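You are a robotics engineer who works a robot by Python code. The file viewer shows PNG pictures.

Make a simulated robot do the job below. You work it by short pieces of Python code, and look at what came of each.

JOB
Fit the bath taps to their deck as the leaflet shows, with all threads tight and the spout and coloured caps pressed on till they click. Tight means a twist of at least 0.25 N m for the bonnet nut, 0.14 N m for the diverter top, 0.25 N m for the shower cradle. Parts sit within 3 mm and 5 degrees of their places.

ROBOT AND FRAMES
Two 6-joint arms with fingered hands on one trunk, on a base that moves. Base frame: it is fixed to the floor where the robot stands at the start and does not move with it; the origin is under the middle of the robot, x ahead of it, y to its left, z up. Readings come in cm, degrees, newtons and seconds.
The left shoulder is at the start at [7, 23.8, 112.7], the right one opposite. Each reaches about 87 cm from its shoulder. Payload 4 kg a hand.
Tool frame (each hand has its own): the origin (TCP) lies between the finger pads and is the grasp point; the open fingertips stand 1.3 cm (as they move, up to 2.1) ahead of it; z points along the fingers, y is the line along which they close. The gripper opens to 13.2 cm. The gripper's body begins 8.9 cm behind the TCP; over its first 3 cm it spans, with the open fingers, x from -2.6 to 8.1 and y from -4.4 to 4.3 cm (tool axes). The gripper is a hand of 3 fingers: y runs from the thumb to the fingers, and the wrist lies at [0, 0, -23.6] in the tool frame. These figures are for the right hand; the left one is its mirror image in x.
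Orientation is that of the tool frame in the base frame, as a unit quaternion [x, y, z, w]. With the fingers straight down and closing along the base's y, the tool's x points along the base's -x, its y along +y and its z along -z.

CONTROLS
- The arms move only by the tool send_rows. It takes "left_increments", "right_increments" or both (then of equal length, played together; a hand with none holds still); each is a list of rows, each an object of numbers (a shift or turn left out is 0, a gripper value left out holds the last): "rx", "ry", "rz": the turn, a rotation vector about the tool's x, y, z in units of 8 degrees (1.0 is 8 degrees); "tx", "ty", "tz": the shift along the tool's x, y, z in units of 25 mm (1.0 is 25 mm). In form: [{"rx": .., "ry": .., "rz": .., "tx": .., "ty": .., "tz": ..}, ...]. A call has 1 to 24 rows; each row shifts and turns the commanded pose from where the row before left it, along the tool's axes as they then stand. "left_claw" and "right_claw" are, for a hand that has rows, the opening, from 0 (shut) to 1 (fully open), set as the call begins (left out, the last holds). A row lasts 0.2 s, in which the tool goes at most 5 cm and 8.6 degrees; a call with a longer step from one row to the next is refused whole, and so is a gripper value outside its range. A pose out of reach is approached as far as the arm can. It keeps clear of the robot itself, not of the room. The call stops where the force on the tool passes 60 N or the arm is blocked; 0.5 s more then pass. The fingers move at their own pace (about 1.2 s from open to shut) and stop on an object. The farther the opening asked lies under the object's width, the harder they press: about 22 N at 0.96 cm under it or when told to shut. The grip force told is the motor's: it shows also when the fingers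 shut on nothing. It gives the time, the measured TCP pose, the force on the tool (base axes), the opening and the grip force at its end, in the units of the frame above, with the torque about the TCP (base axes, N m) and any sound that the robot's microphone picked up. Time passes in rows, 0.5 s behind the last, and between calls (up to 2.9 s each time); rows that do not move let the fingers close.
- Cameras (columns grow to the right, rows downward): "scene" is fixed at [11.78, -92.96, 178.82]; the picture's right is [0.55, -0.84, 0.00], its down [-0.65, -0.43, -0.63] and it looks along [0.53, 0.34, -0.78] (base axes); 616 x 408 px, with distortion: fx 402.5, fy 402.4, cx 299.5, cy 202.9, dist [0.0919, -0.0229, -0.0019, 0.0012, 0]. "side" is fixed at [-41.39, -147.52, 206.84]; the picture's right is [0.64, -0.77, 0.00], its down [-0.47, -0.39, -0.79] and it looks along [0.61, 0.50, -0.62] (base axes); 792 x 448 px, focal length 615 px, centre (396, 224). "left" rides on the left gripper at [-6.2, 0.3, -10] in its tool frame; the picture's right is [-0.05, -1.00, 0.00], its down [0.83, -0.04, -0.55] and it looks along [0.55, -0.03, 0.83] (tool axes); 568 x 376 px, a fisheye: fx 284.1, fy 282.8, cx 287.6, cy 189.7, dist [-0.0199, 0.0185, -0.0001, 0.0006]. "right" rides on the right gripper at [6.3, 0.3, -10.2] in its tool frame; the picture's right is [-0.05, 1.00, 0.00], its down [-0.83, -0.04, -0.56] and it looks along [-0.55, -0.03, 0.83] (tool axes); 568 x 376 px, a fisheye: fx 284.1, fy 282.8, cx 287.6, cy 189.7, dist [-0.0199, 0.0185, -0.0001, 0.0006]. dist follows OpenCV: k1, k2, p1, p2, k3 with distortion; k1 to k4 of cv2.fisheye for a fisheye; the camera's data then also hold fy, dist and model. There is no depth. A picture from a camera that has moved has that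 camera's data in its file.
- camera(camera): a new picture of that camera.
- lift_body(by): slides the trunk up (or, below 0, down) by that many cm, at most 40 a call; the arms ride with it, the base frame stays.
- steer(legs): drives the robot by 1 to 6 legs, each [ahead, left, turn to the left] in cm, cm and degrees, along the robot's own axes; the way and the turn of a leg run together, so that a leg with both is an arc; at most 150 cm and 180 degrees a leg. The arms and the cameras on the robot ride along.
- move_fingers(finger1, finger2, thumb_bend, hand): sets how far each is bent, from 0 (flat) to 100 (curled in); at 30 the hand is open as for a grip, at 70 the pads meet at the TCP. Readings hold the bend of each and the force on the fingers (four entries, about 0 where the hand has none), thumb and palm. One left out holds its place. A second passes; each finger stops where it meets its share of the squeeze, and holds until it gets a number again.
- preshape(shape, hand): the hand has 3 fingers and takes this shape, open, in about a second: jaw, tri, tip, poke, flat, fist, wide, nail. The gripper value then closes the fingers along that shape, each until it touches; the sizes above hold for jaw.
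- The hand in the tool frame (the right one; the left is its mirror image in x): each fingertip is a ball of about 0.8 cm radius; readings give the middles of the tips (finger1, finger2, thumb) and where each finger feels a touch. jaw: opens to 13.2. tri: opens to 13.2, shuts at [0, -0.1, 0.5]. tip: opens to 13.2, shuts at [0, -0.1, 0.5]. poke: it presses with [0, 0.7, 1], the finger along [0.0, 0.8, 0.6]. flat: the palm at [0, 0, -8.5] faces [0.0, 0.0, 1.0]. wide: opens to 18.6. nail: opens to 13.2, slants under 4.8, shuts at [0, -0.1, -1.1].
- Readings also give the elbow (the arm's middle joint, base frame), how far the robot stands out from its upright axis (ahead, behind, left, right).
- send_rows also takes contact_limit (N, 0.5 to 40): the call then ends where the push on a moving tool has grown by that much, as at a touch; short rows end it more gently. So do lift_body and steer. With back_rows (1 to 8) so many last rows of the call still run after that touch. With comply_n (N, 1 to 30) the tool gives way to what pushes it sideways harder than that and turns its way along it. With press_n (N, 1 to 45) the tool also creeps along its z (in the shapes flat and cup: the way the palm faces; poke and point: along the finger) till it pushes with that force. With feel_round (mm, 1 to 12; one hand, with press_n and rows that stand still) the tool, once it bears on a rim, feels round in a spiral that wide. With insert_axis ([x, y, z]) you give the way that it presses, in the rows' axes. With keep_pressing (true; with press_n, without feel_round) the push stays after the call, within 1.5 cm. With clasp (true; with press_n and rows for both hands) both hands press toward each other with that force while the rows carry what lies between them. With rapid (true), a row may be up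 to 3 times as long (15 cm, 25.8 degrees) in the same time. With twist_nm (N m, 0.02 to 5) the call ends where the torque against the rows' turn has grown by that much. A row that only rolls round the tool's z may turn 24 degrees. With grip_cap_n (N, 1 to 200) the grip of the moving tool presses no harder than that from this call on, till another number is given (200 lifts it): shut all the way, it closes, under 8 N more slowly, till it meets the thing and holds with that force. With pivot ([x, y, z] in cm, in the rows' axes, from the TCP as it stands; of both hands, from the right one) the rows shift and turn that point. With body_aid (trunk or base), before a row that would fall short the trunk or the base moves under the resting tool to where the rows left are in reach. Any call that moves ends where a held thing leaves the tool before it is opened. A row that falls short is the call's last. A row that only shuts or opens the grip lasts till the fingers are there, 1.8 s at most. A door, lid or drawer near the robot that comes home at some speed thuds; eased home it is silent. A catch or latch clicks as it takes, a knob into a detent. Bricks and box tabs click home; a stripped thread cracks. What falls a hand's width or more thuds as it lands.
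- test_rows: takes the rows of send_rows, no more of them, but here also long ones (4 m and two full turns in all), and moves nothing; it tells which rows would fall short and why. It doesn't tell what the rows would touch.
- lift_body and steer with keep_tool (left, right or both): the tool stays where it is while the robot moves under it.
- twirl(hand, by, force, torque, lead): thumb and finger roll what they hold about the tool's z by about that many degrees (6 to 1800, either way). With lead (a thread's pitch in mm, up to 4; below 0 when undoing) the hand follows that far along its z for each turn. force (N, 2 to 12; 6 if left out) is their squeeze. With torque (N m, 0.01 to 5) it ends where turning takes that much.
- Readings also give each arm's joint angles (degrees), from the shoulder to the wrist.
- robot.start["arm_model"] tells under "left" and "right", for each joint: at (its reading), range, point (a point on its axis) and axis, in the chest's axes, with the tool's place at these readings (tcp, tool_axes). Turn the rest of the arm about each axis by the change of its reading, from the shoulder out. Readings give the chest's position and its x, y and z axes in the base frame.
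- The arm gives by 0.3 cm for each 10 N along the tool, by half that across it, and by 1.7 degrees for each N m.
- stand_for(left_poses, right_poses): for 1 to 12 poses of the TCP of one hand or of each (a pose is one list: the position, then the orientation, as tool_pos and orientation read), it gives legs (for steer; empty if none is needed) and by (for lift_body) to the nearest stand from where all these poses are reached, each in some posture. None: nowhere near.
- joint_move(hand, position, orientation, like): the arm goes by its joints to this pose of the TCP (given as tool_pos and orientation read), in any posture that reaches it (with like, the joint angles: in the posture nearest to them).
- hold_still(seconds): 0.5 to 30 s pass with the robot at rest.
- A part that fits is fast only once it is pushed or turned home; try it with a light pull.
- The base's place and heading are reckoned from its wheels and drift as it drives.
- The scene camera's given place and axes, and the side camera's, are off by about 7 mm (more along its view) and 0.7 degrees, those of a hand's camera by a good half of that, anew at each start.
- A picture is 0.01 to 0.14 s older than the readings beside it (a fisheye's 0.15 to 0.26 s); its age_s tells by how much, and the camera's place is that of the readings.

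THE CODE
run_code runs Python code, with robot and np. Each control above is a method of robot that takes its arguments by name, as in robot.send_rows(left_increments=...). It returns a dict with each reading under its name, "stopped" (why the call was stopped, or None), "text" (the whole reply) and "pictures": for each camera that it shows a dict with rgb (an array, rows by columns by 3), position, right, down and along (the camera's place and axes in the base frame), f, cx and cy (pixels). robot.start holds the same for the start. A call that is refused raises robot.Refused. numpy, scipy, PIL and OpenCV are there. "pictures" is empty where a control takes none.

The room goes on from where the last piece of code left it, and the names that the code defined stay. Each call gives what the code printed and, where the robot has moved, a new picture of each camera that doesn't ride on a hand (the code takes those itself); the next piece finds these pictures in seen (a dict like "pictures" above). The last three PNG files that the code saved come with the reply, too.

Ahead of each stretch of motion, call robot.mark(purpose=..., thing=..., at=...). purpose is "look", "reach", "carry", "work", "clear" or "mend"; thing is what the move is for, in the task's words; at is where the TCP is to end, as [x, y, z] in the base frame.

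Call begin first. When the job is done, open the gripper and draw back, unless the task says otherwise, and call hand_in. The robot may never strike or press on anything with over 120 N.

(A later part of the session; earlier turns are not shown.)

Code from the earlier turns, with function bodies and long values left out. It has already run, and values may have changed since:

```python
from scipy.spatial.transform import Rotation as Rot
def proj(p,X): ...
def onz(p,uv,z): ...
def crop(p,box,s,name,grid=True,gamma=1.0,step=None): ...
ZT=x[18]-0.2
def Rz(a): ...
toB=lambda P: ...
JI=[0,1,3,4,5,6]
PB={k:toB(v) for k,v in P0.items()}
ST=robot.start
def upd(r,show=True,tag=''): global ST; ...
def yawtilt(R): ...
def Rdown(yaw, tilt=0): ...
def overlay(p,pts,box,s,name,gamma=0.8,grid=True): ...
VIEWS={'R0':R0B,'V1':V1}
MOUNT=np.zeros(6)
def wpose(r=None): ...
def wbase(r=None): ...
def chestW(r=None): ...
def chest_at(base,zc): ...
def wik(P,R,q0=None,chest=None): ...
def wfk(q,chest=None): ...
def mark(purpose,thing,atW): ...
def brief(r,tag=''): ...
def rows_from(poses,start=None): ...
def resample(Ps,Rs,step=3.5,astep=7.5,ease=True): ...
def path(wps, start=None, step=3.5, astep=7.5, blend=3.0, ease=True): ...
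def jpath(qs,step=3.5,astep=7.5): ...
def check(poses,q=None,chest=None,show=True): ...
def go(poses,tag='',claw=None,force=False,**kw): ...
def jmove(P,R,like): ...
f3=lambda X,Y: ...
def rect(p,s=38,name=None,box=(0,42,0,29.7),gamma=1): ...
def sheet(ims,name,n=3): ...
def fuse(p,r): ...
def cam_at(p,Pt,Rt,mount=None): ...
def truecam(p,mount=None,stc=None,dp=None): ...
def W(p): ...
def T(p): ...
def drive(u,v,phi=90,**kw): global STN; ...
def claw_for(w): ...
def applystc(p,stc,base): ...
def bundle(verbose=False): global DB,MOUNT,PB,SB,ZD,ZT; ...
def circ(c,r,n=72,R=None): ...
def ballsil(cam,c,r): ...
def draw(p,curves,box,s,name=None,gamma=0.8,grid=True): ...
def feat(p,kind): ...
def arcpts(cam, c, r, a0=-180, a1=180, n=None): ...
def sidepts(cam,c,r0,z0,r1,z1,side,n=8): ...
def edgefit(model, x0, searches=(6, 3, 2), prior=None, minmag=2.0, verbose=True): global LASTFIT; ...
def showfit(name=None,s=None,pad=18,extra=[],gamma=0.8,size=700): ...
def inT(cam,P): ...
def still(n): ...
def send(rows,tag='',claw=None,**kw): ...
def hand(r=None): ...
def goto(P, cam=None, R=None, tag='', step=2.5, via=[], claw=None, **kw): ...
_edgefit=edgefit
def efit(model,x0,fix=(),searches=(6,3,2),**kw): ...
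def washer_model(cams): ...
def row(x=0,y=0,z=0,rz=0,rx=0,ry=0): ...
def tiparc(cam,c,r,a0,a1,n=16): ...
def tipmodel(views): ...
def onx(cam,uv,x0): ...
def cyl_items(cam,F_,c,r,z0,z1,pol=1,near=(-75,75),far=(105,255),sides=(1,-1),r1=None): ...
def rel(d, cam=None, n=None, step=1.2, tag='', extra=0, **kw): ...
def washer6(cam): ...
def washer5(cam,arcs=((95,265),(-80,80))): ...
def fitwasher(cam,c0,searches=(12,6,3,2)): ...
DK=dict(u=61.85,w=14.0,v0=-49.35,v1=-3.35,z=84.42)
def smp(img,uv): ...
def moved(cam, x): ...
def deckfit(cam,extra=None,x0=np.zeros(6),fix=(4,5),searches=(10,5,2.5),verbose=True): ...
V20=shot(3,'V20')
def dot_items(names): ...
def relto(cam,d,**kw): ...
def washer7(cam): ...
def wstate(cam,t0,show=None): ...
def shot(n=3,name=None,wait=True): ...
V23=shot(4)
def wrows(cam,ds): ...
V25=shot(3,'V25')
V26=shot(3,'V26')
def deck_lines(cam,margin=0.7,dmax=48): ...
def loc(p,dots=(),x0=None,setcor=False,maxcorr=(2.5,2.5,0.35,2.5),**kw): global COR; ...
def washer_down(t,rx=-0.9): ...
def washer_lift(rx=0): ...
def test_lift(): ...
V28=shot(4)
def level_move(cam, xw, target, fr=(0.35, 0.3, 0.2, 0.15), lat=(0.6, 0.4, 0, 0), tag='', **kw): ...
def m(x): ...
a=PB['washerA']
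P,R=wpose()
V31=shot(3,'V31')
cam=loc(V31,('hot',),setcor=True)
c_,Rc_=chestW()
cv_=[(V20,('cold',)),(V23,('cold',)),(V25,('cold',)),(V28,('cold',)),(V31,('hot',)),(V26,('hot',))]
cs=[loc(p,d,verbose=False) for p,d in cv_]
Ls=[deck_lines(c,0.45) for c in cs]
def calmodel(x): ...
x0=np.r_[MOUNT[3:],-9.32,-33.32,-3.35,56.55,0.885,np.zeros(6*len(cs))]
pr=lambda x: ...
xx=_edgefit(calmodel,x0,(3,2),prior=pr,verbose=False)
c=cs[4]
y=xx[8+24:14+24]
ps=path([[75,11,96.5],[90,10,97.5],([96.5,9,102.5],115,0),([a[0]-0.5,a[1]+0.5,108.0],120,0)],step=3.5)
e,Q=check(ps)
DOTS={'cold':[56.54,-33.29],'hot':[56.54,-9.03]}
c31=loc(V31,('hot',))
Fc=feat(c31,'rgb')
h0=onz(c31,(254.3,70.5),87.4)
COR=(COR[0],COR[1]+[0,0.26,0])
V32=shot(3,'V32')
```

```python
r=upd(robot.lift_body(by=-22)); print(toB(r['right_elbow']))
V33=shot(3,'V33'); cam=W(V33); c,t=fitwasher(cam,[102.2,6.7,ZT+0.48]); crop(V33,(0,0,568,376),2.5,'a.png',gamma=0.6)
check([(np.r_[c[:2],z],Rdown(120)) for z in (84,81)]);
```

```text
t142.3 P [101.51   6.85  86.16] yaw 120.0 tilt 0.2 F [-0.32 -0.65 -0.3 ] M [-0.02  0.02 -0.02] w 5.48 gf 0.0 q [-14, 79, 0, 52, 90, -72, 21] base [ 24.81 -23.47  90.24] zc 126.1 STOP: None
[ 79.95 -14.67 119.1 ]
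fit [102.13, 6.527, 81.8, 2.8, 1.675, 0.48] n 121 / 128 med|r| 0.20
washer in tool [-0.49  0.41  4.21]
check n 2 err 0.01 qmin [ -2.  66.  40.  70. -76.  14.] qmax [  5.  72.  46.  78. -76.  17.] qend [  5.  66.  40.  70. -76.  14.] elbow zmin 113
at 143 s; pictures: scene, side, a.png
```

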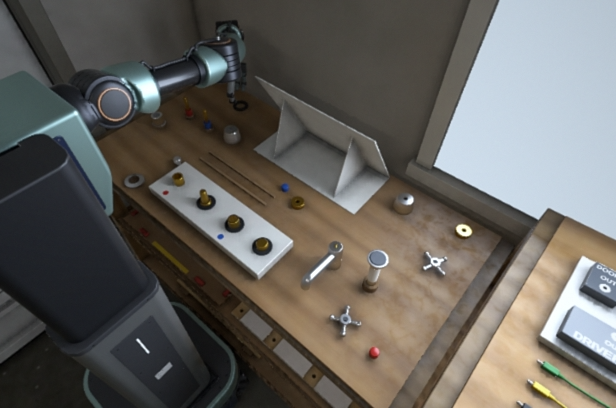

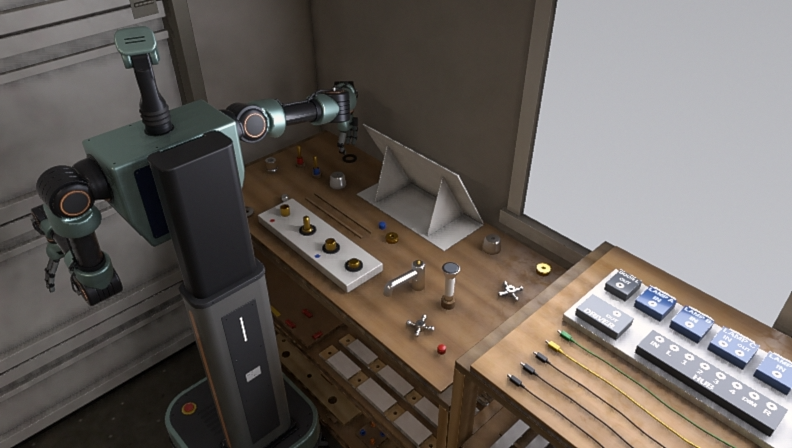

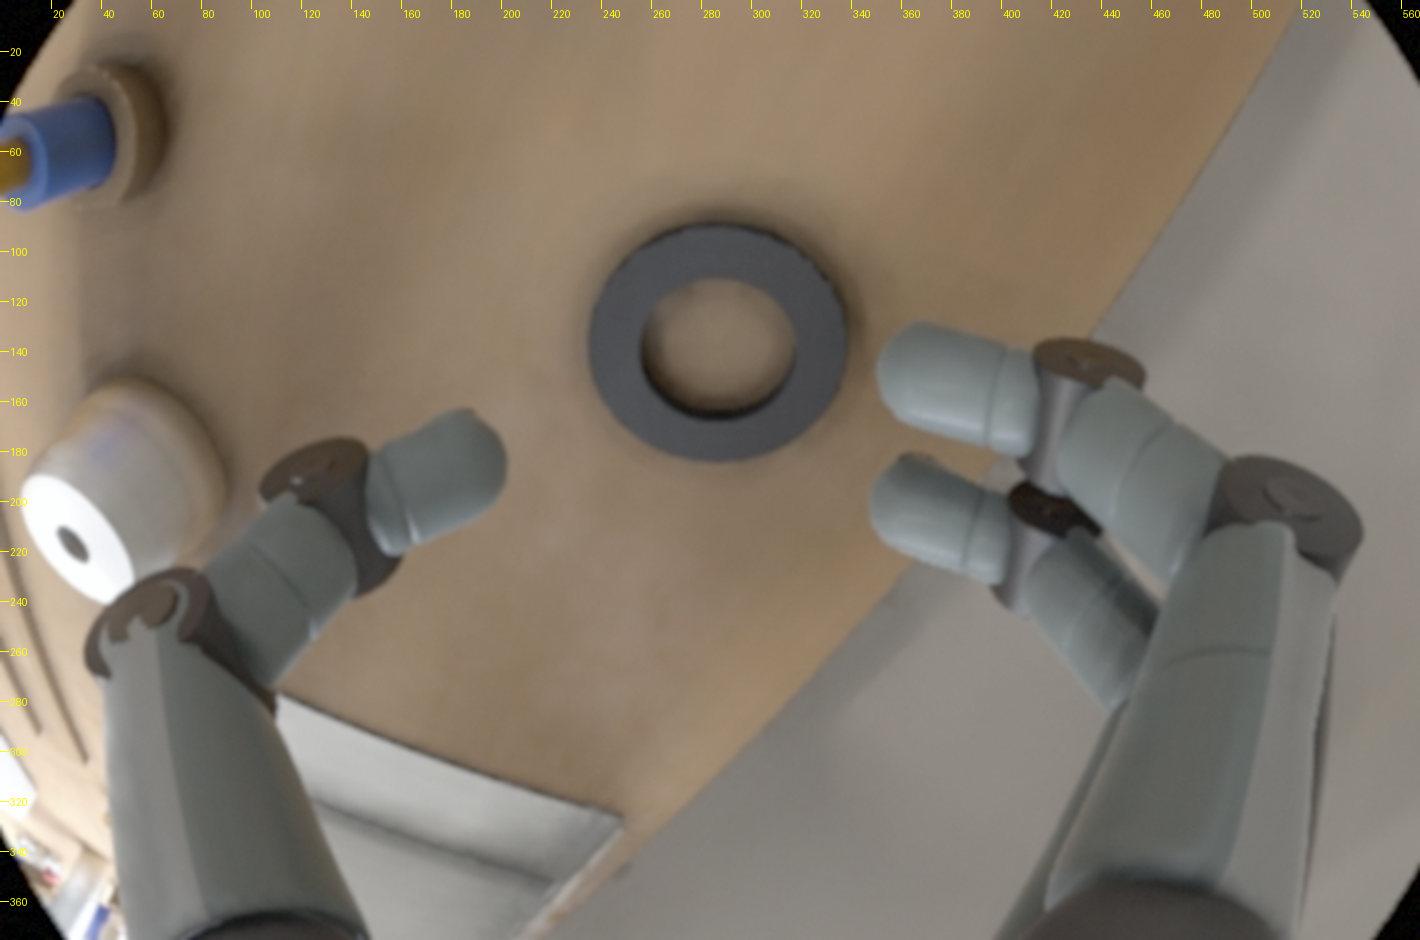

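```python
def washer_down(t,rx=-0.9):
    d=np.array([t[0]-0.02,t[1]-0.05,t[2]-0.05])
    rows=[row(d[0]*0.6,d[1]*0.6,d[2]*0.3,rx=rx/2),row(d[0]*0.4,d[1]*0.4,d[2]*0.3,rx=rx/2),row(z=d[2]*0.2),row(z=d[2]*0.12),row(z=d[2]*0.08)]
    r=send(rows+still(3),'down',press_n=3); hand()
    r=send(still(5),'narrow',claw=claw_for(4.9),press_n=4); hand()
    return r
washer_down(t)
Va=shot(2,wait=False); crop(Va,(120,60,460,280),4,'a.png')
```

```text
down t144.7 P [102.1    6.63  81.51] yaw 119.8 tilt 0.7 F [-0.28 -0.94  4.6 ] M [-0.1   0.17  0.01] w 5.5 gf 0.1 q [0, 69, 0, 44, 75, -74, 16] base [ 24.81 -23.47  90.24] zc 126.0 STOP: None
    left_mean force : [-0.01, -0.03, 0.23]
    right_mean force : [-0.72, -0.11, 4.4]
    right_touch : [None, None, [-0.06, -3.38, 0.3]]
    right joints allow a turn about the tool's z of : [150.0, -180.0]
   tips [[1.24, 3.59, -0.71], [-1.25, 3.5, -0.61], [0.07, -3.7, -0.65]] bend [55.0, 55.0, 42.0] ff [0.0, 0.0, 0.1, 0.0, 4.2, 0.0]
narrow t146.9 P [102.16   6.64  81.07] yaw 120.0 tilt 1.1 F [ 0.39 -0.66  3.3 ] M [-0.02 -0.01 -0.03] w 5.03 gf 3.5 q [0, 68, 0, 44, 74, -73, 16] base [ 24.81 -23.47  90.24] zc 126.1 STOP: None
    left_mean force : [0.18, -0.14, -0.22]
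    right_mean force : [-0.03, -0.32, 3.43]
    right_touch : [[0.93, 2.59, -0.58], [-1.07, 2.7, -0.35], [-0.17, -2.63, -0.55]]
    right joints allow a turn about the tool's z of : [150.0, -180.0]
   tips [[1.25, 3.19, -0.91], [-1.19, 3.23, -0.89], [-0.03, -3.29, -1.14]] bend [59.0, 58.0, 42.0] ff [0.7, 2.6, 0.0, 0.0, 3.2, 0.1]
at 147 s; pictures: scene, side, a.png
```

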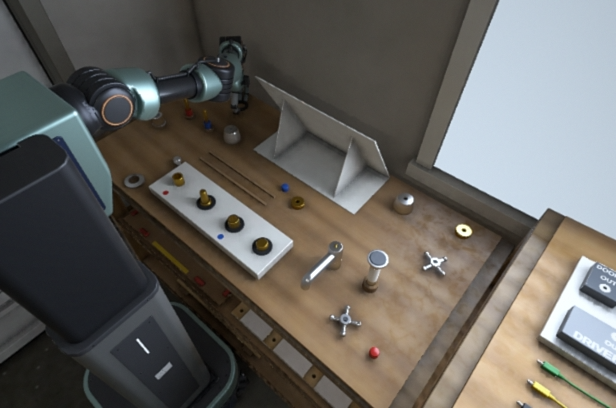

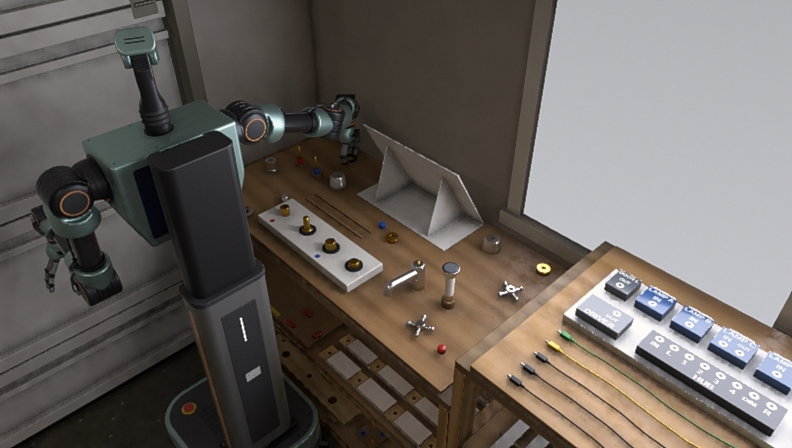

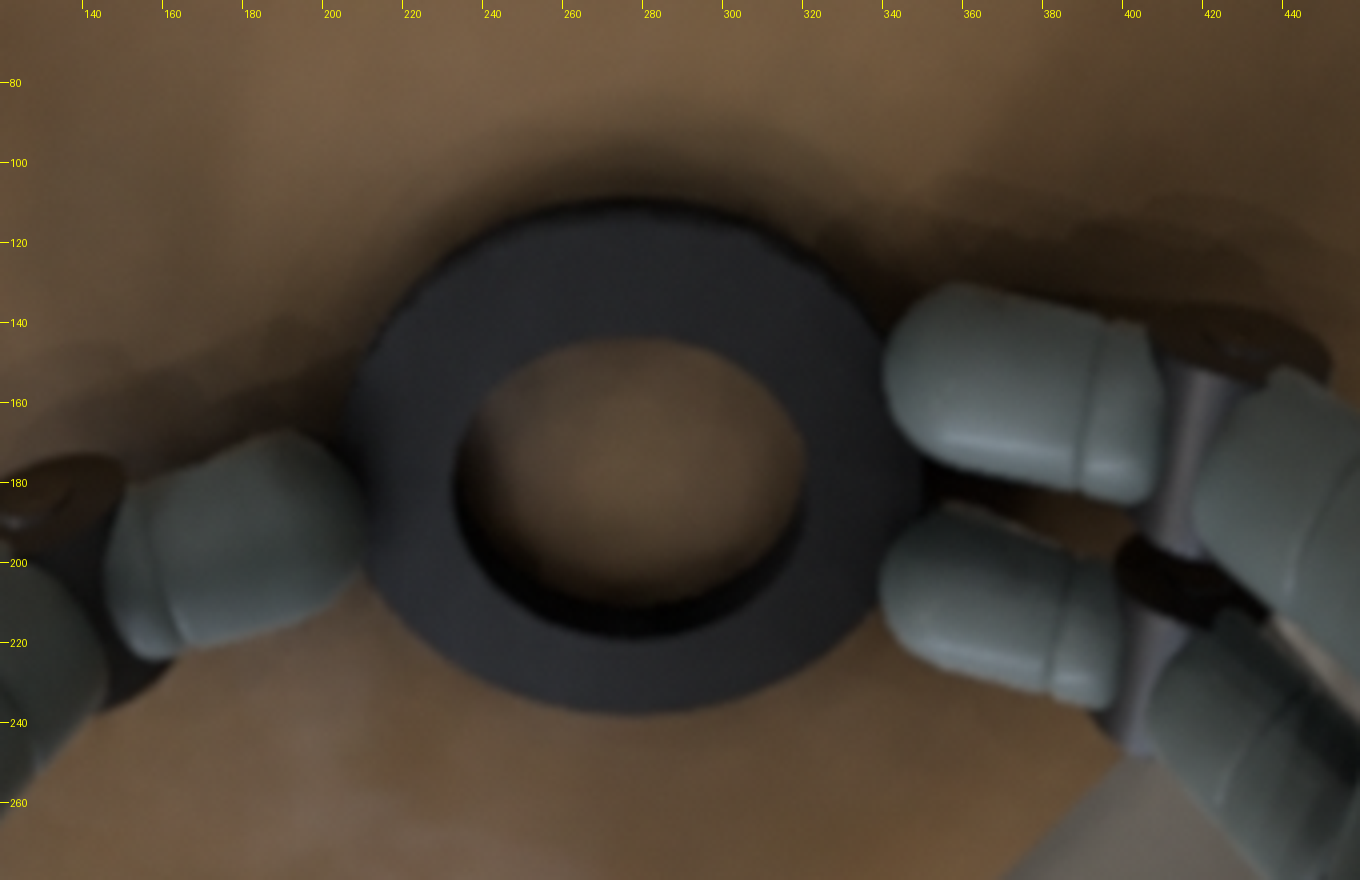

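```python
import inspect
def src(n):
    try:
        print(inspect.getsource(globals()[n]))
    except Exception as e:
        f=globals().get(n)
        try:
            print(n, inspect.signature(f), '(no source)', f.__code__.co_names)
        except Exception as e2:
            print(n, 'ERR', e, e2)
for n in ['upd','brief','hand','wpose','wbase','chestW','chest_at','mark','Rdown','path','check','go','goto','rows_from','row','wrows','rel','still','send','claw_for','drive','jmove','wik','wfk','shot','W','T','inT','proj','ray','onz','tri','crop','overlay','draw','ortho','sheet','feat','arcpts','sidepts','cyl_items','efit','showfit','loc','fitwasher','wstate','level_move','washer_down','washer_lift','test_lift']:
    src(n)
```

```text
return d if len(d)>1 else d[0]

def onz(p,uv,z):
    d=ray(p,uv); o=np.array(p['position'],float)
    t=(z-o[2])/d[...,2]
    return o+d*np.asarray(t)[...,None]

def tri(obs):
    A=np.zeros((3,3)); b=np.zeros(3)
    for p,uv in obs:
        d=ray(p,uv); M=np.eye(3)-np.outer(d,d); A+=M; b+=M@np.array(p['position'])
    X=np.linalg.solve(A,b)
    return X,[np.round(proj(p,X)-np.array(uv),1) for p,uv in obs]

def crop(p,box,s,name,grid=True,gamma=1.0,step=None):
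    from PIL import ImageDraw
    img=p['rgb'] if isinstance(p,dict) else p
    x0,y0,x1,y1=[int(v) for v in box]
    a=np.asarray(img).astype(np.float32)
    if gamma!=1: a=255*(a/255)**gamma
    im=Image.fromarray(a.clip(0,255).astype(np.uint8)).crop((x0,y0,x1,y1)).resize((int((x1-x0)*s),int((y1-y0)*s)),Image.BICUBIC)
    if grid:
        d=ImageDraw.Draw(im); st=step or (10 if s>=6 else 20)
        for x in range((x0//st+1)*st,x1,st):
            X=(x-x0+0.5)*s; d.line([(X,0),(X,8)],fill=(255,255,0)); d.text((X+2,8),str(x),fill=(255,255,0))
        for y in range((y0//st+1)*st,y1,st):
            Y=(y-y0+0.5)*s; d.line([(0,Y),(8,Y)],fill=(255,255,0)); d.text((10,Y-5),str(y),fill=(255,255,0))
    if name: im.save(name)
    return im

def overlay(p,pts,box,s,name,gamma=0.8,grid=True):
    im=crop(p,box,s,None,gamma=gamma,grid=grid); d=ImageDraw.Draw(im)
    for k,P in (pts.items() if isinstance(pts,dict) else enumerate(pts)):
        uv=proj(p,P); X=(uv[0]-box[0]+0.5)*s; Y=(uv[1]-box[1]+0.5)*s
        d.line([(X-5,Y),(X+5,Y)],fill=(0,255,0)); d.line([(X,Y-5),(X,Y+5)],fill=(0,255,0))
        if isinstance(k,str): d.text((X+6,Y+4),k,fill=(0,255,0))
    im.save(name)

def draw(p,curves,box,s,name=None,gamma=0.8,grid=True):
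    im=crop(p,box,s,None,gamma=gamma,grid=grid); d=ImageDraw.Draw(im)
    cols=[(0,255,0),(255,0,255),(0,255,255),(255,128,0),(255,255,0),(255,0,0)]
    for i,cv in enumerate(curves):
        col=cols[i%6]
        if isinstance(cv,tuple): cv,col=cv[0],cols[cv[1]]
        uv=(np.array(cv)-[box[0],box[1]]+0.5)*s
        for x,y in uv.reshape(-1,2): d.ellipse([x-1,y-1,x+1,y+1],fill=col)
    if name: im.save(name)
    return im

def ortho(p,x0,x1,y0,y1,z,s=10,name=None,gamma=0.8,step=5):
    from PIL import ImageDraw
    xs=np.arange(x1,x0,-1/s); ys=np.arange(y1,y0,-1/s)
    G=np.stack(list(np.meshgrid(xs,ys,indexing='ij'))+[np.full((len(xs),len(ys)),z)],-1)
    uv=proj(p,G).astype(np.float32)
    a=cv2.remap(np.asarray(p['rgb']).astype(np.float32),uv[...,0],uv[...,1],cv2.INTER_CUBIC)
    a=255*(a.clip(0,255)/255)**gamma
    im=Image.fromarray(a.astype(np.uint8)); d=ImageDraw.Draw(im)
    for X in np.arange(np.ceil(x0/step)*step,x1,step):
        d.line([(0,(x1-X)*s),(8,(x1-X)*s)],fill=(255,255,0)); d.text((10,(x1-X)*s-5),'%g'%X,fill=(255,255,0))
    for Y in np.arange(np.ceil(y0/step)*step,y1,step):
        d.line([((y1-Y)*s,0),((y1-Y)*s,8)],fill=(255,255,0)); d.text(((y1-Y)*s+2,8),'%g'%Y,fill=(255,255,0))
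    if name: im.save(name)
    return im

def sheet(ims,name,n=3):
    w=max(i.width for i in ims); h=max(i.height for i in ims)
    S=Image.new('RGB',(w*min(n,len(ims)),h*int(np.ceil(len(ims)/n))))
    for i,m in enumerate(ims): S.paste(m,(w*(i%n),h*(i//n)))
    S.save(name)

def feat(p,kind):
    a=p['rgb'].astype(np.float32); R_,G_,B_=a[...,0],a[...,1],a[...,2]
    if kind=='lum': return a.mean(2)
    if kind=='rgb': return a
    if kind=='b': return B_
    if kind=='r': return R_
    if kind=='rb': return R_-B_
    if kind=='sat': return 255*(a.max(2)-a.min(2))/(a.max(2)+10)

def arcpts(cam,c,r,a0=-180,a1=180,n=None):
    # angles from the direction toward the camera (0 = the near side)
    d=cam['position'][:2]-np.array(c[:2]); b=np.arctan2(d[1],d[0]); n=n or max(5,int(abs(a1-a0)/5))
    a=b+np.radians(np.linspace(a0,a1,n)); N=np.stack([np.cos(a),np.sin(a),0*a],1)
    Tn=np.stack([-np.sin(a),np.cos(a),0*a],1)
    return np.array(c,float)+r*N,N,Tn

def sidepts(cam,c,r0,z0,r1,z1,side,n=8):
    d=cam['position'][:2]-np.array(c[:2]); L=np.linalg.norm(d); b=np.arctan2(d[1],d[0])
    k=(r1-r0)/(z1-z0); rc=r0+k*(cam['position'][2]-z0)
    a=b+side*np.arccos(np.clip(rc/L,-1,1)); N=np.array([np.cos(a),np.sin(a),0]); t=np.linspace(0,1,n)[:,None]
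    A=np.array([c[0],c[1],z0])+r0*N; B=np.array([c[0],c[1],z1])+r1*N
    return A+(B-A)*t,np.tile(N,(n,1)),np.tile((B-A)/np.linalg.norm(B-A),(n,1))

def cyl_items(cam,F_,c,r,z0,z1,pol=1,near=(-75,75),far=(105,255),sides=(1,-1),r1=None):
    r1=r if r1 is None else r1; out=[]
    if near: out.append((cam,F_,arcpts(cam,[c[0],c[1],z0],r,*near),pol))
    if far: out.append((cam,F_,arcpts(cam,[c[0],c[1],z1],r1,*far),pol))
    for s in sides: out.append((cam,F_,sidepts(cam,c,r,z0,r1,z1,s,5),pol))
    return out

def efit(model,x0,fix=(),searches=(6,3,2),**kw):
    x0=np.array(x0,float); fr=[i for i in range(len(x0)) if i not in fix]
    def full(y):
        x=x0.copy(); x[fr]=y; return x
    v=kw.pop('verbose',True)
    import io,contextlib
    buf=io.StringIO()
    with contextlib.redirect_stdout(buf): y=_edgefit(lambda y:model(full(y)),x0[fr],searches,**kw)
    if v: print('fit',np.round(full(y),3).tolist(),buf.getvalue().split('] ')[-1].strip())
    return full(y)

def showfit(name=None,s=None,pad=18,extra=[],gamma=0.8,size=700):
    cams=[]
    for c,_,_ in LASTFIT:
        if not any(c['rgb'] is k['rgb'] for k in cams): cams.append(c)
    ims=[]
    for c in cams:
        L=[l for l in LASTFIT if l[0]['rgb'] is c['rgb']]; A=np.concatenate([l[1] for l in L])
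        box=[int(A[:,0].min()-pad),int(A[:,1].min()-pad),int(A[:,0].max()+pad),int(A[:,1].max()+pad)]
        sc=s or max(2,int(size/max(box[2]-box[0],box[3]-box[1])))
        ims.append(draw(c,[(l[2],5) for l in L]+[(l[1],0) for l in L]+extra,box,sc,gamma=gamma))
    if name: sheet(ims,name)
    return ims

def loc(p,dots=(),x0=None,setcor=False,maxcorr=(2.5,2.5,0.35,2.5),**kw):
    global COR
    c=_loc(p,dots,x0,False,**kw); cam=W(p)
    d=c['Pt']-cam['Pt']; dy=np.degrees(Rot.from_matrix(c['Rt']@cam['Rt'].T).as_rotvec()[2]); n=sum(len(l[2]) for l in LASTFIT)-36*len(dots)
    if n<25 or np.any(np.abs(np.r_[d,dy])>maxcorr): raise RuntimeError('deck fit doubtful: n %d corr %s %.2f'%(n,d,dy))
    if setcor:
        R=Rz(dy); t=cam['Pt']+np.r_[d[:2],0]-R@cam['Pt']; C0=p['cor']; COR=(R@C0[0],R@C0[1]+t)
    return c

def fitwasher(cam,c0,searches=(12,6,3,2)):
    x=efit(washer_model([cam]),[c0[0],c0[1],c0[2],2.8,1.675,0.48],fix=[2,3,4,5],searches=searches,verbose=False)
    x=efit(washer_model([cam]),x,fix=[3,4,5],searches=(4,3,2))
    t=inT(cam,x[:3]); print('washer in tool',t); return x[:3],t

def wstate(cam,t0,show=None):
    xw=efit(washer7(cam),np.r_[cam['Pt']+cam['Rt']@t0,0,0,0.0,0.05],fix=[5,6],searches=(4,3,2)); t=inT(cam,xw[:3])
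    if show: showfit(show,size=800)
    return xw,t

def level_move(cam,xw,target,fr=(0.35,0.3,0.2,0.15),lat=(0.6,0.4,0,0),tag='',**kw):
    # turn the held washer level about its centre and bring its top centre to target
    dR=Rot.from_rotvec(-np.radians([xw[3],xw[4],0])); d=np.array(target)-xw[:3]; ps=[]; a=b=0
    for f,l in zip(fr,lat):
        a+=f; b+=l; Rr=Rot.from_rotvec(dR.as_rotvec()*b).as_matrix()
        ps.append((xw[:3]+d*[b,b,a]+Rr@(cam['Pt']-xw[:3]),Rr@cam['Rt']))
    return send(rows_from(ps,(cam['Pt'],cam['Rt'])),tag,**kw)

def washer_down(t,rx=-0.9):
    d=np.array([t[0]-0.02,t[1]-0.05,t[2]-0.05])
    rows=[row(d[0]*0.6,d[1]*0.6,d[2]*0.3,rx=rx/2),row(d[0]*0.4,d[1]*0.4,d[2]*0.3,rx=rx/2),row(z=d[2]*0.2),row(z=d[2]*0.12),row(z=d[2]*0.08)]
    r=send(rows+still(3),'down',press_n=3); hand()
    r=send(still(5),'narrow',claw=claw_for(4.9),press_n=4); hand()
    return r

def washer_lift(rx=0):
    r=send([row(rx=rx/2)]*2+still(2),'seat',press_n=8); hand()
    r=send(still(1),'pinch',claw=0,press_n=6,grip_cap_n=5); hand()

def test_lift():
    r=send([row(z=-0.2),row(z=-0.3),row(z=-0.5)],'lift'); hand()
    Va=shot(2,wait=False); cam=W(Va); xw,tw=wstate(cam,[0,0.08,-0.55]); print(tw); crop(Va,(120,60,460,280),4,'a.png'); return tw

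at 147 s; pictures: none, as the robot has not moved
```

```python
mark('reach','washer',[102.16,6.64,81.1])
washer_lift()
mark('carry','washer',[61.83,-9.03,84.3])
tw=test_lift()
```

```text
seat t148.2 P [102.08   6.53  81.17] yaw 120.0 tilt 1.1 F [-0.15 -0.42  8.5 ] M [-0.01 -0.   -0.01] w 4.94 gf 2.5 q [1, 68, 0, 43, 73, -74, 16] base [ 24.81 -23.47  90.24] zc 126.1 STOP: None
    left_mean force : [-0.09, -0.01, -0.03]
    right_mean force : [0.03, -0.05, 6.61]
    right_touch : [[1.06, 2.76, -0.24], [-1.15, 2.83, -0.32], [0.0, -2.64, -0.41]]
    right joints allow a turn about the tool's z of : [150.0, -180.0]
   tips [[1.22, 3.2, -0.96], [-1.17, 3.29, -1.01], [-0.03, -3.29, -1.14]] bend [58.0, 58.0, 42.0] ff [1.5, 3.7, 0.0, 0.1, 5.8, 0.0]
pinch t148.9 P [102.09   6.54  81.15] yaw 120.0 tilt 1.0 F [ 0.32 -0.16  6.  ] M [ 0.03 -0.15  0.03] w 4.94 gf 5.0 q [1, 68, 0, 43, 74, -74, 16] base [ 24.81 -23.47  90.24] zc 126.0 STOP: None
    right_touch : [[1.08, 2.78, -0.26], [-1.11, 2.89, -0.37], [-0.05, -2.64, -0.7]]
    right joints allow a turn about the tool's z of : [150.0, -180.0]
   tips [[1.22, 3.2, -0.96], [-1.17, 3.29, -1.01], [-0.01, -3.29, -1.1]] bend [59.0, 58.0, 42.0] ff [2.5, 4.2, 0.0, 0.0, 3.8, 0.1]
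lift t150.0 P [102.13   6.59  81.57] yaw 119.8 tilt 0.9 F [-0.04  0.3  -0.3 ] M [-0.01  0.03  0.01] w 4.99 gf 5.3 q [-2, 69, 0, 45, 76, -73, 17] base [ 24.81 -23.47  90.24] zc 126.1 STOP: None
    right_touch : [[0.86, 2.58, -0.5], [-1.14, 2.79, -0.58], [-0.17, -2.54, -0.78]]
    right joints allow a turn about the tool's z of : [150.0, -190.0]
   tips [[1.21, 3.2, -0.88], [-1.28, 3.36, -0.87], [-0.01, -3.29, -1.1]] bend [59.0, 58.0, 42.0] ff [0.7, 1.7, 0.0, 0.0, 2.4, 0.1]
fit [102.193, 6.546, 82.491, 2.01, 2.232, 0.0, 0.05] n 109 / 131 med|r| 0.35
[-0.04  0.14 -0.89]
at 150 s; pictures: scene, side, a.png
```

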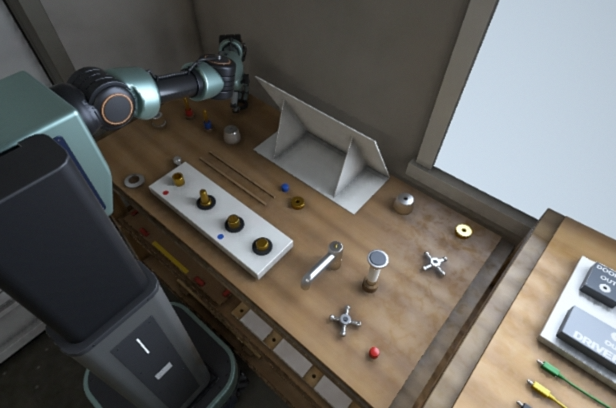

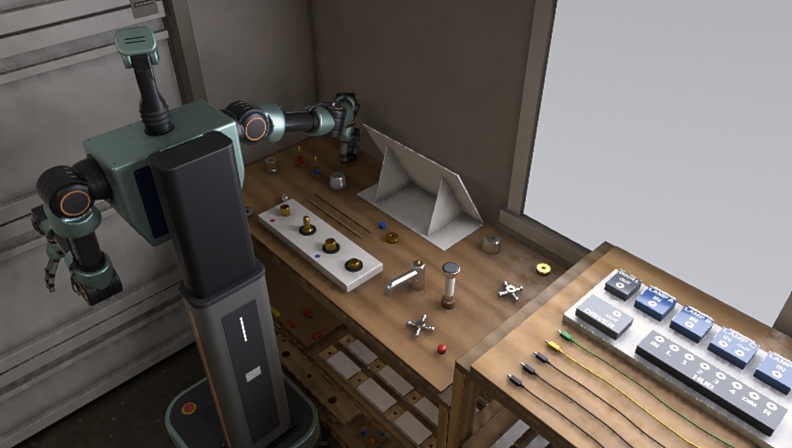

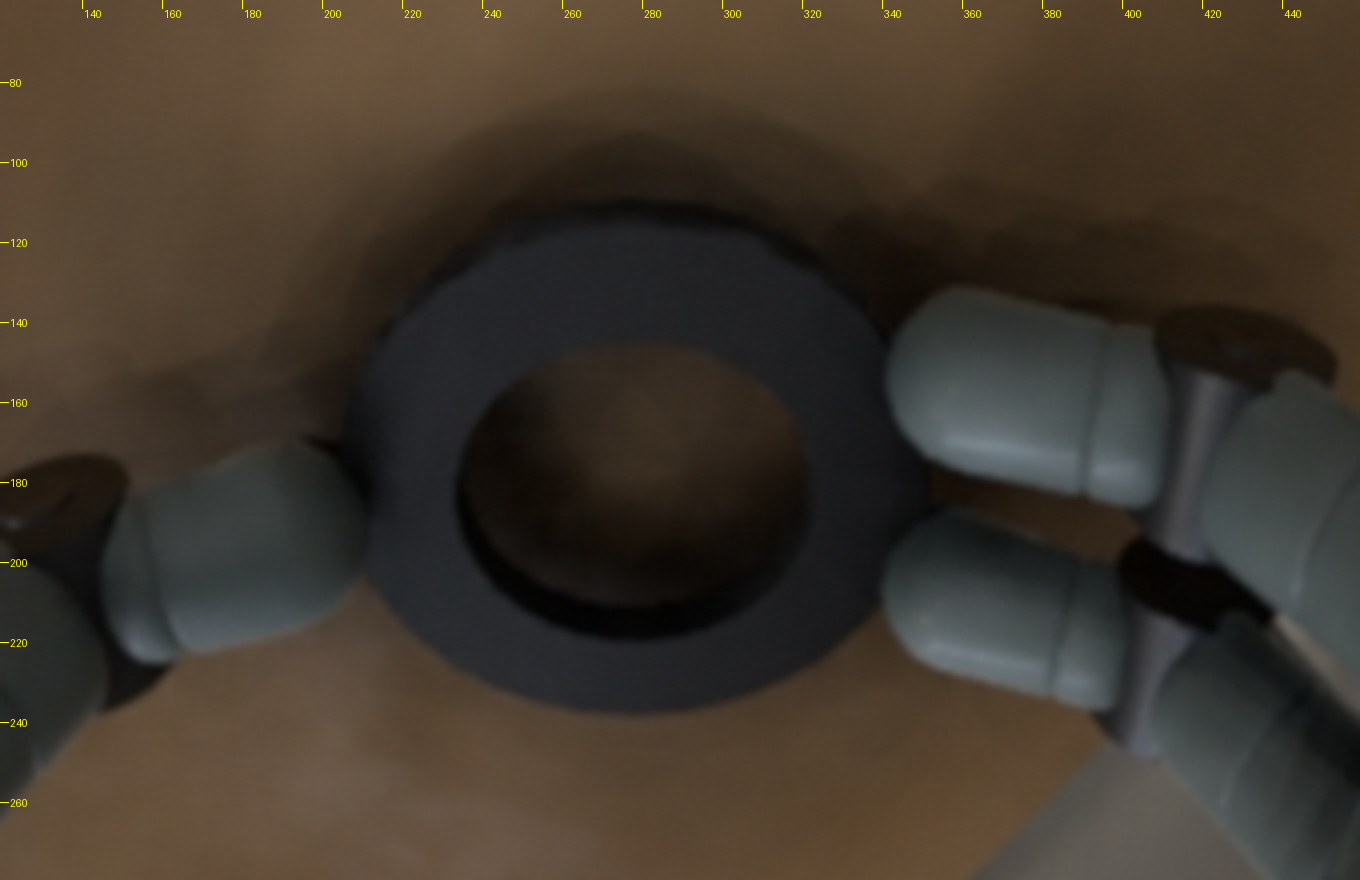

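```python
print(JI); print(robot.start['arm_model']['right'].keys() if isinstance(robot.start['arm_model']['right'],dict) else '')
am=robot.start['arm_model']['right']
print(am)
b=wbase(); ch=chest_at(b,148.1)
q=np.array(ST['right_joint angles'])
P0,R0=wpose()
Rg=Rz(-30)@R0
for yaw in (90,100,120):
  Rg=Rz(yaw-119.8)@R0
  ps=path([[96.5,9,102.5],[90,10,97.5],[75,7,96.5],[64,-5,93.5],([61.83,-9.03,91],Rg)],start=(P0+[0,0,26.4],R0),step=3)
  print(yaw); e,Q=check(ps,q=q,chest=ch)
  for P in ([61.83,-9.03,84.3],[85.9,15.65,88.5],[85.9,15.65,95],[85.9,5.8,88.5],[61.83,-9.03,97],[61.83,-9.03,100]):
    print('  ',P,end=' '); check([(np.array(P),Rdown(yaw))],q=Q[-1],chest=ch)
```

```text
[0, 1, 3, 4, 5, 6]
dict_keys(['at', 'range', 'point', 'axis', 'slides', 'tcp', 'tool_axes'])
{'at': [41.44, 107.05, 0.0, 131.65, -49.97, 110.38, 132.59], 'range': [[-66.0, 170.0], [-23.0, 147.0], [0.0, 0.0], [2.0, 144.0], [-164.0, 164.0], [-115.0, 115.0], [-172.0, 172.0]], 'point': [[6.85, -16.69, 0.07], [6.85, -23.67, 0.07], [4.98, -32.86, 2.19], [2.86, -54.3, 9.12], [10.86, -50.02, 14.45], [25.63, -36.39, 21.94], [25.65, -36.4, 16.44]], 'axis': [[0.0, -1.0, 0.0009], [-0.7488, -0.0006, -0.6628], [0.0, 0.0, 0.0], [-0.6337, 0.2939, 0.7156], [0.6887, 0.6357, 0.3488], [-0.6774, 0.7356, -0.0032], [0.0026, -0.002, -1.0]], 'slides': [False, False, False, False, False, False, False], 'tcp': [25.7, -36.43, -1.7], 'tool_axes': [[-1.0, -0.0008, -0.0026], [-0.0008, 1.0, -0.002], [0.0026, -0.002, -1.0]]}
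90
check n 19 err 0.01 qmin [-55.  44.  51.  27. -73.  22.] qmax [ -9.  75. 121.  84. -57. 117.] qend [-55.  44. 121.  27. -61. 115.] elbow zmin 133
   [61.83, -9.03, 84.3] check n 1 err 0.00 qmin [-46.  31. 106.  25. -58. 100.] qmax [-46.  31. 106.  25. -58. 100.] qend [-46.  31. 106.  25. -58. 100.] elbow zmin 127
   [85.9, 15.65, 88.5] check n 1 err 0.01 qmin [ 13.  42.  45.  44. -69.  60.] qmax [ 13.  42.  45.  44. -69.  60.] qend [ 13.  42.  45.  44. -69.  60.] elbow zmin 126
   [85.9, 15.65, 95] check n 1 err 0.00 qmin [  5.  49.  62.  51. -77.  69.] qmax [  5.  49.  62.  51. -77.  69.] qend [  5.  49.  62.  51. -77.  69.] elbow zmin 128
   [85.9, 5.8, 88.5] check n 1 err 0.00 qmin [-15.  52.  66.  60. -62.  69.] qmax [-15.  52.  66.  60. -62.  69.] qend [-15.  52.  66.  60. -62.  69.] elbow zmin 128
   [61.83, -9.03, 97] check n 1 err 8.76 qmin [-66.  87. 133.  24. -47. 161.] qmax [-66.  87. 133.  24. -47. 161.] qend [-66.  87. 133.  24. -47. 161.] elbow zmin 145
   [61.83, -9.03, 100] check n 1 err 9.56 qmin [-63.  85. 138.  33. -50. 152.] qmax [-63.  85. 138.  33. -50. 152.] qend [-63.  85. 138.  33. -50. 152.] elbow zmin 144
100
check n 19 err 0.01 qmin [-55.  44.  51.  27. -73.  22.] qmax [ -9.  75. 121.  84. -57. 108.] qend [-55.  44. 121.  27. -60. 105.] elbow zmin 133
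   [61.83, -9.03, 84.3] check n 1 err 0.00 qmin [-46.  31. 106.  25. -58.  90.] qmax [-46.  31. 106.  25. -58.  90.] qend [-46.  31. 106.  25. -58.  90.] elbow zmin 127
   [85.9, 15.65, 88.5] check n 1 err 0.01 qmin [ 13.  42.  45.  44. -69.  50.] qmax [ 13.  42.  45.  44. -69.  50.] qend [ 13.  42.  45.  44. -69.  50.] elbow zmin 126
   [85.9, 15.65, 95] check n 1 err 0.00 qmin [  5.  49.  62.  51. -77.  59.] qmax [  5.  49.  62.  51. -77.  59.] qend [  5.  49.  62.  51. -77.  59.] elbow zmin 128
   [85.9, 5.8, 88.5] check n 1 err 0.00 qmin [-15.  52.  66.  60. -62.  59.] qmax [-15.  52.  66.  60. -62.  59.] qend [-15.  52.  66.  60. -62.  59.] elbow zmin 128
   [61.83, -9.03, 97] check n 1 err 8.76 qmin [-66.  87. 133.  24. -47. 151.] qmax [-66.  87. 133.  24. -47. 151.] qend [-66.  87. 133.  24. -47. 151.] elbow zmin 145
   [61.83, -9.03, 100] check n 1 err 9.73 qmin [-63.  86. 138.  32. -50. 143.] qmax [-63.  86. 138.  32. -50. 143.] qend [-63.  86. 138.  32. -50. 143.] elbow zmin 145
120
check n 19 err 0.01 qmin [-55.  45.  51.  27. -73.  21.] qmax [ -9.  75. 121.  84. -56.  91.] qend [-55.  45. 121.  27. -60.  85.] elbow zmin 133
   [61.83, -9.03, 84.3] check n 1 err 0.00 qmin [-46.  31. 106.  25. -58.  70.] qmax [-46.  31. 106.  25. -58.  70.] qend [-46.  31. 106.  25. -58.  70.] elbow zmin 127
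   [85.9, 15.65, 88.5] check n 1 err 0.00 qmin [ 13.  42.  44.  44. -69.  30.] qmax [ 13.  42.  44.  44. -69.  30.] qend [ 13.  42.  44.  44. -69.  30.] elbow zmin 126
   [85.9, 15.65, 95] check n 1 err 0.00 qmin [  5.  49.  62.  51. -77.  39.] qmax [  5.  49.  62.  51. -77.  39.] qend [  5.  49.  62.  51. -77.  39.] elbow zmin 128
   [85.9, 5.8, 88.5] check n 1 err 0.00 qmin [-15.  52.  66.  60. -62.  39.] qmax [-15.  52.  66.  60. -62.  39.] qend [-15.  52.  66.  60. -62.  39.] elbow zmin 128
   [61.83, -9.03, 97] check n 1 err 8.77 qmin [-66.  87. 133.  24. -47. 131.] qmax [-66.  87. 133.  24. -47. 131.] qend [-66.  87. 133.  24. -47. 131.] elbow zmin 145
   [61.83, -9.03, 100] check n 1 err 9.79 qmin [-63.  86. 138.  32. -50. 124.] qmax [-63.  86. 138.  32. -50. 124.] qend [-63.  86. 138.  32. -50. 124.] elbow zmin 145
at 150 s; pictures: none, as the robot has not moved
```

```python
for k in ST:
    if 'stand' in k or 'out' in k: print(k,ST[k])
qh=[-46,31,0,106,25,-58,100]
def reach(P,base,zc,yaw=90,q0=qh,tilt=0):
    q,e=wik(np.array(P,float),Rdown(yaw,tilt),np.array(q0,float),chest_at(base,zc)); return e,q
pts={'hot84':[61.83,-9.03,84.3],'hot97':[61.83,-9.03,97],'hot100':[61.83,-9.03,100],'red88':[85.9,15.65,87.5],'red95':[85.9,15.65,95],'blue88':[85.9,5.8,87.5],'spig':[61.83,-21.16,92],'cold':[61.83,-33.3,95]}
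for v in (-25,-26.5,-28,-30,-33):
  for zc in (145,148,149.3):
    print(v,zc,{k:(round(float(reach(P,[24.8,v,90],zc)[0]),1),int(reach(P,[24.8,v,90],zc)[1][0]),int(reach(P,[24.8,v,90],zc)[1][3])) for k,P in pts.items()})
```

```text
right joints allow a turn about the tool's z of [150.0, -190.0]
stands out [52.1, 27.1, 32.0, 84.7]
-25 145 {'hot84': (0.0, -46, 112), 'hot97': (4.9, -66, 136), 'hot100': (5.7, -66, 141), 'red88': (0.0, 15, 46), 'red95': (0.0, 7, 64), 'blue88': (0.0, -13, 68), 'spig': (30.2, -66, 143), 'cold': (44.7, -66, 144)}
-25 148 {'hot84': (0.0, -43, 105), 'hot97': (0.0, -65, 130), 'hot100': (4.9, -66, 136), 'red88': (0.0, 20, 34), 'red95': (0.0, 9, 58), 'blue88': (0.0, -8, 61), 'spig': (28.3, -66, 138), 'cold': (49.5, -66, 144)}
-25 149.3 {'hot84': (0.0, -41, 102), 'hot97': (0.0, -60, 128), 'hot100': (3.7, -66, 133), 'red88': (0.0, 25, 26), 'red95': (0.0, 10, 55), 'blue88': (0.0, -6, 57), 'spig': (9.7, -66, 122), 'cold': (53.1, -66, 144)}
-26.5 145 {'hot84': (0.0, -44, 111), 'hot97': (3.3, -66, 134), 'hot100': (4.8, -66, 139), 'red88': (0.0, 20, 41), 'red95': (0.0, 11, 60), 'blue88': (0.0, -9, 66), 'spig': (31.4, -66, 142), 'cold': (45.6, -66, 144)}
-26.5 148 {'hot84': (0.0, -40, 104), 'hot97': (0.0, -60, 129), 'hot100': (3.3, -66, 134), 'red88': (0.0, 27, 25), 'red95': (0.0, 14, 54), 'blue88': (0.0, -4, 58), 'spig': (11.0, -66, 125), 'cold': (46.3, -66, 144)}
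-26.5 149.3 {'hot84': (0.0, -39, 101), 'hot97': (0.0, -56, 127), 'hot100': (1.1, -66, 132), 'red88': (0.2, 34, 12), 'red95': (0.0, 15, 51), 'blue88': (0.0, -2, 54), 'spig': (6.2, -66, 122), 'cold': (45.7, -66, 144)}
-28 145 {'hot84': (0.0, -41, 110), 'hot97': (2.5, -66, 133), 'hot100': (4.6, -65, 138), 'red88': (0.0, 25, 34), 'red95': (0.0, 16, 56), 'blue88': (0.0, -5, 63), 'spig': (24.4, -66, 139), 'cold': (46.3, -65, 144)}
-28 148 {'hot84': (0.0, -38, 103), 'hot97': (0.0, -54, 128), 'hot100': (2.5, -66, 133), 'red88': (0.3, 35, 14), 'red95': (0.0, 18, 49), 'blue88': (0.0, 0, 55), 'spig': (6.7, -66, 124), 'cold': (42.8, -66, 144)}
-28 149.3 {'hot84': (0.0, -36, 100), 'hot97': (0.0, -51, 126), 'hot100': (0.1, -64, 131), 'red88': (1.9, 42, 2), 'red95': (0.0, 20, 46), 'blue88': (0.0, 1, 51), 'spig': (3.1, -66, 121), 'cold': (50.8, -66, 144)}
-30 145 {'hot84': (0.0, -37, 108), 'hot97': (0.2, -59, 132), 'hot100': (4.7, -62, 136), 'red88': (0.0, 36, 19), 'red95': (0.0, 22, 50), 'blue88': (0.0, 0, 59), 'spig': (22.9, -66, 136), 'cold': (36.7, -66, 144)}
-30 148 {'hot84': (0.0, -34, 102), 'hot97': (0.0, -48, 127), 'hot100': (0.2, -59, 132), 'red88': (2.4, 45, 2), 'red95': (0.0, 25, 42), 'blue88': (0.0, 5, 50), 'spig': (2.1, -66, 124), 'cold': (40.5, -66, 144)}
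-30 149.3 {'hot84': (0.0, -33, 99), 'hot97': (0.0, -46, 124), 'hot100': (0.0, -52, 130), 'red88': (3.4, 43, 2), 'red95': (0.0, 27, 38), 'blue88': (0.0, 7, 46), 'spig': (0.0, -65, 121), 'cold': (40.2, -66, 144)}
-33 145 {'hot84': (0.0, -31, 106), 'hot97': (0.0, -44, 129), 'hot100': (2.2, -55, 133), 'red88': (2.7, 49, 2), 'red95': (0.0, 33, 38), 'blue88': (0.0, 9, 52), 'spig': (4.1, -66, 129), 'cold': (32.4, -66, 144)}
-33 148 {'hot84': (0.0, -29, 99), 'hot97': (0.0, -39, 124), 'hot100': (0.0, -44, 129), 'red88': (4.7, 47, 2), 'red95': (0.0, 39, 25), 'blue88': (0.0, 14, 41), 'spig': (0.0, -61, 123), 'cold': (34.8, -66, 144)}
-33 149.3 {'hot84': (0.0, -28, 96), 'hot97': (0.0, -38, 122), 'hot100': (0.0, -41, 127), 'red88': (5.6, 46, 2), 'red95': (0.1, 46, 10), 'blue88': (0.0, 17, 36), 'spig': (0.0, -59, 120), 'cold': (42.2, -66, 144)}
at 150 s; pictures: none, as the robot has not moved
```

```python
print(list(VIEWS))
ims=[]
for k in VIEWS:
    try:
        cam=W(VIEWS[k])
    except Exception as e:
        continue
    P=np.array([85.9,10.7,85.5]); d=np.linalg.norm(P-cam['position']); 
    uv=proj(cam,P)
    c=(P-cam['position'])@np.array(cam['along'])/d
    if c>0.5 and 20<uv[0]<548 and 20<uv[1]<356:
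        print(k,round(d,1),uv.round())
        h=int(284*10/d)
        if d<45: ims.append(crop(cam,(uv[0]-h,uv[1]-h,uv[0]+h,uv[1]+h),640/(2*h),None,gamma=0.7))
sheet(ims,'a.png',3)
```

```text
['R0', 'V1', 'V2', 'V3', 'V4', 'V5', 'V6', 'V7', 'V8', 'V9', 'V10', 'V11', 'V14', 'V17', 'V19', 'V20', 'V25', 'V26', 'V27', 'V31', 'V32', 'V33']
R0 83.1 [430. 314.]
V1 91.9 [209. 229.]
V2 50.6 [116.  88.]
V3 60.0 [ 54. 209.]
V4 60.0 [ 52. 209.]
V5 62.5 [ 66. 199.]
V26 29.0 [523. 135.]
at 150 s; pictures: a.png
```

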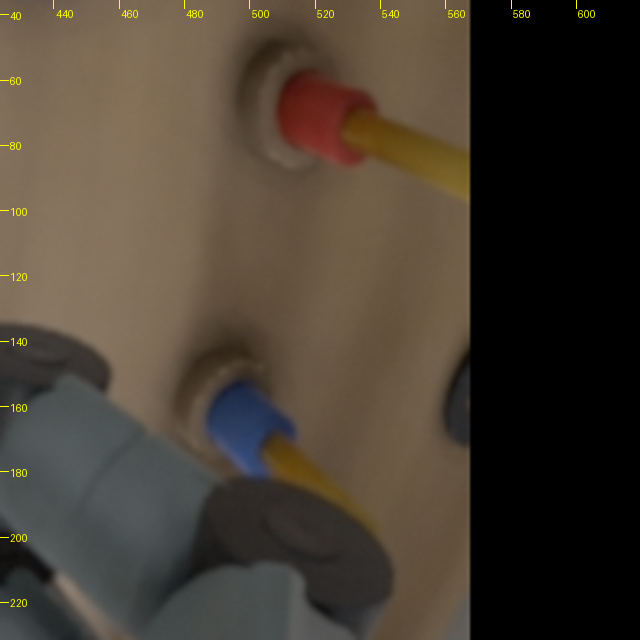

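```python
b=wbase()
for zc in (148.5,149.2):
  for z in (91,94,95,96,97):
    e,q=reach([61.83,-9.03,z],b,zc); print(zc,z,round(e,2),q.round())
  e,q=reach([85.9,15.65,87],b,zc); print('red',e,q.round())
```

```text
148.5 91 0.0 [-54.  44.   0. 119.  28. -60. 114.]
148.5 94 0.01 [-60.  55.   0. 125.  30. -57. 124.]
148.5 95 0.0 [-62.  61.   0. 127.  30. -56. 130.]
148.5 96 0.0 [-65.  67.   0. 129.  29. -53. 137.]
148.5 97 8.14 [-66.  89.   0. 132.  23. -45. 162.]
red 0.0017836940389412042 [ 17.  39.   0.  37.  42. -65.  56.]
149.2 91 0.0 [-53.  42.   0. 118.  28. -60. 112.]
149.2 94 0.0 [-58.  52.   0. 124.  29. -58. 121.]
149.2 95 0.0 [-60.  57.   0. 126.  30. -57. 126.]
149.2 96 0.0 [-63.  62.   0. 128.  30. -55. 132.]
149.2 97 0.0 [-66.  70.   0. 130.  29. -52. 140.]
red 0.0042886393602344745 [ 19.  39.   0.  33.  41. -64.  54.]
at 150 s; pictures: none, as the robot has not moved
```

```python
R_gr=wpose()[1]
r=send([row(z=-0.8),row(z=-1.2),row(z=-1.4),row(z=-1.0)],'up')
r=upd(robot.lift_body(by=22.3),tag='trunk'); hand()
r=drive(24.8,-26.5,90); hand()
P0,R0=wpose()
Rg=Rz(90-yawtilt(R0)[0])@R0
ps=path([[96.5,7,102.5],[90,8,97.5],[75,5,96.0],[64.5,-5.5,93.5],([61.83,-9.0,91],Rg)],step=3)
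check(ps)
```

```text
up t151.1 P [101.94   6.57  86.32] yaw 120.0 tilt 1.0 F [ 0.82 -0.1  -0.3 ] M [ 0.01  0.02 -0.02] w 4.99 gf 5.3 q [-18, 81, 0, 54, 94, -69, 22] base [ 24.81 -23.47  90.24] zc 126.1 STOP: None
    right_touch : [[0.95, 2.67, -0.62], [-1.13, 2.74, -0.68], [-0.15, -2.6, -0.73]]
    right joints allow a turn about the tool's z of : [150.0, -190.0]
trunk t154.4 P [102.02   6.64 108.5 ] yaw 119.8 tilt 0.9 F [ 0.42  0.66 -0.4 ] M [ 0.02 -0.02  0.  ] w 4.96 gf 4.4 q [-20, 82, 0, 54, 96, -69, 21] base [ 24.81 -23.47  90.24] zc 148.0 STOP: None
    right_touch : [[0.95, 2.59, -0.66], [-1.01, 2.69, -0.63], [-0.14, -2.63, -0.71]]
   tips [[1.14, 3.12, -0.99], [-1.17, 3.21, -0.89], [-0.01, -3.29, -1.1]] bend [59.0, 58.0, 42.0] ff [0.8, 1.4, 0.0, 0.0, 2.1, 0.0]
drive t155.8 P [102.31   2.71 108.62] yaw 119.5 tilt 1.0 F [ 0.02 -0.91  0.4 ] M [0.04 0.02 0.01] w 4.97 gf 4.9 q [-20, 82, 0, 54, 96, -68, 21] base [ 25.1  -26.48  89.84] zc 148.0 STOP: None
    right_touch : [[0.94, 2.64, -0.65], [-1.0, 2.62, -0.55], [-0.14, -2.68, -0.65]]
   tips [[1.14, 3.12, -0.99], [-1.17, 3.21, -0.89], [-0.01, -3.29, -1.1]] bend [59.0, 58.0, 42.0] ff [0.8, 1.4, 0.0, 0.0, 2.2, 0.1]
check n 19 err 0.01 qmin [-47.  41.  54.  27. -73.  23.] qmax [ -5.  78. 119.  89. -65. 112.] qend [-47.  41. 119.  27. -67. 110.] elbow zmin 129
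at 156 s; pictures: scene, side
```

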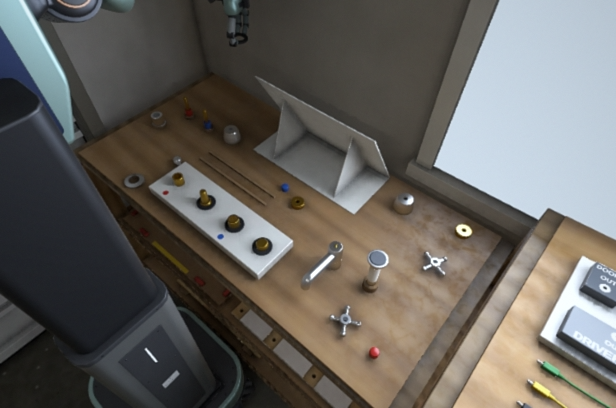

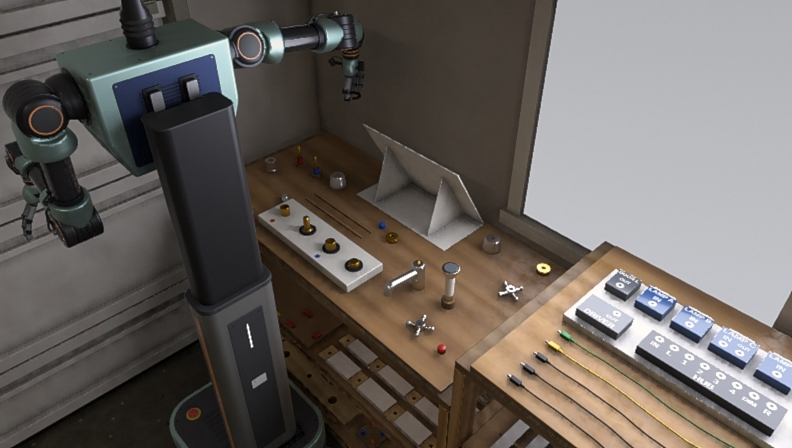

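```python
r=go(ps,'hover'); hand()
p=shot(4,'V34'); cam=loc(p,('hot',),setcor=True); showfit('b.png',size=900)
xw,tw=wstate(cam,tw); print(tw)
crop(p,(0,0,568,376),2.5,'a.png',gamma=0.8)
```

```text
hover t160.6 P [61.78 -8.78 91.01] yaw 90.3 tilt 0.8 F [0.1  0.01 1.  ] M [-0.02 -0.01  0.01] w 4.82 gf 4.6 q [-47, 40, 0, 119, 27, -68, 110] base [ 25.1  -26.47  89.84] zc 148.2 STOP: None
    right_touch : [[0.66, 2.67, -0.23], [-0.65, 2.71, -0.25], [-0.48, -2.58, -0.4]]
    right joints allow a turn about the tool's z of : [60.0, -280.0]
   tips [[1.14, 3.12, -0.99], [-1.2, 3.16, -1.06], [-0.01, -3.29, -1.1]] bend [60.0, 59.0, 42.0] ff [2.3, 2.5, 0.0, 0.0, 4.4, 0.0]
fit [0.039, 0.034, 0.078, -0.127, 0.0, 0.0] n 243 / 264 med|r| 0.12
   TCP true [61.82 -8.78 91.03] corr [ 0.04  0.03  0.08 -0.13]
fit [61.958, -8.851, 91.91, -0.551, 1.925, 0.0, 0.05] n 70 / 131 med|r| 0.28
[-0.07  0.15 -0.88]
at 161 s; pictures: scene, side, b.png, a.png
```

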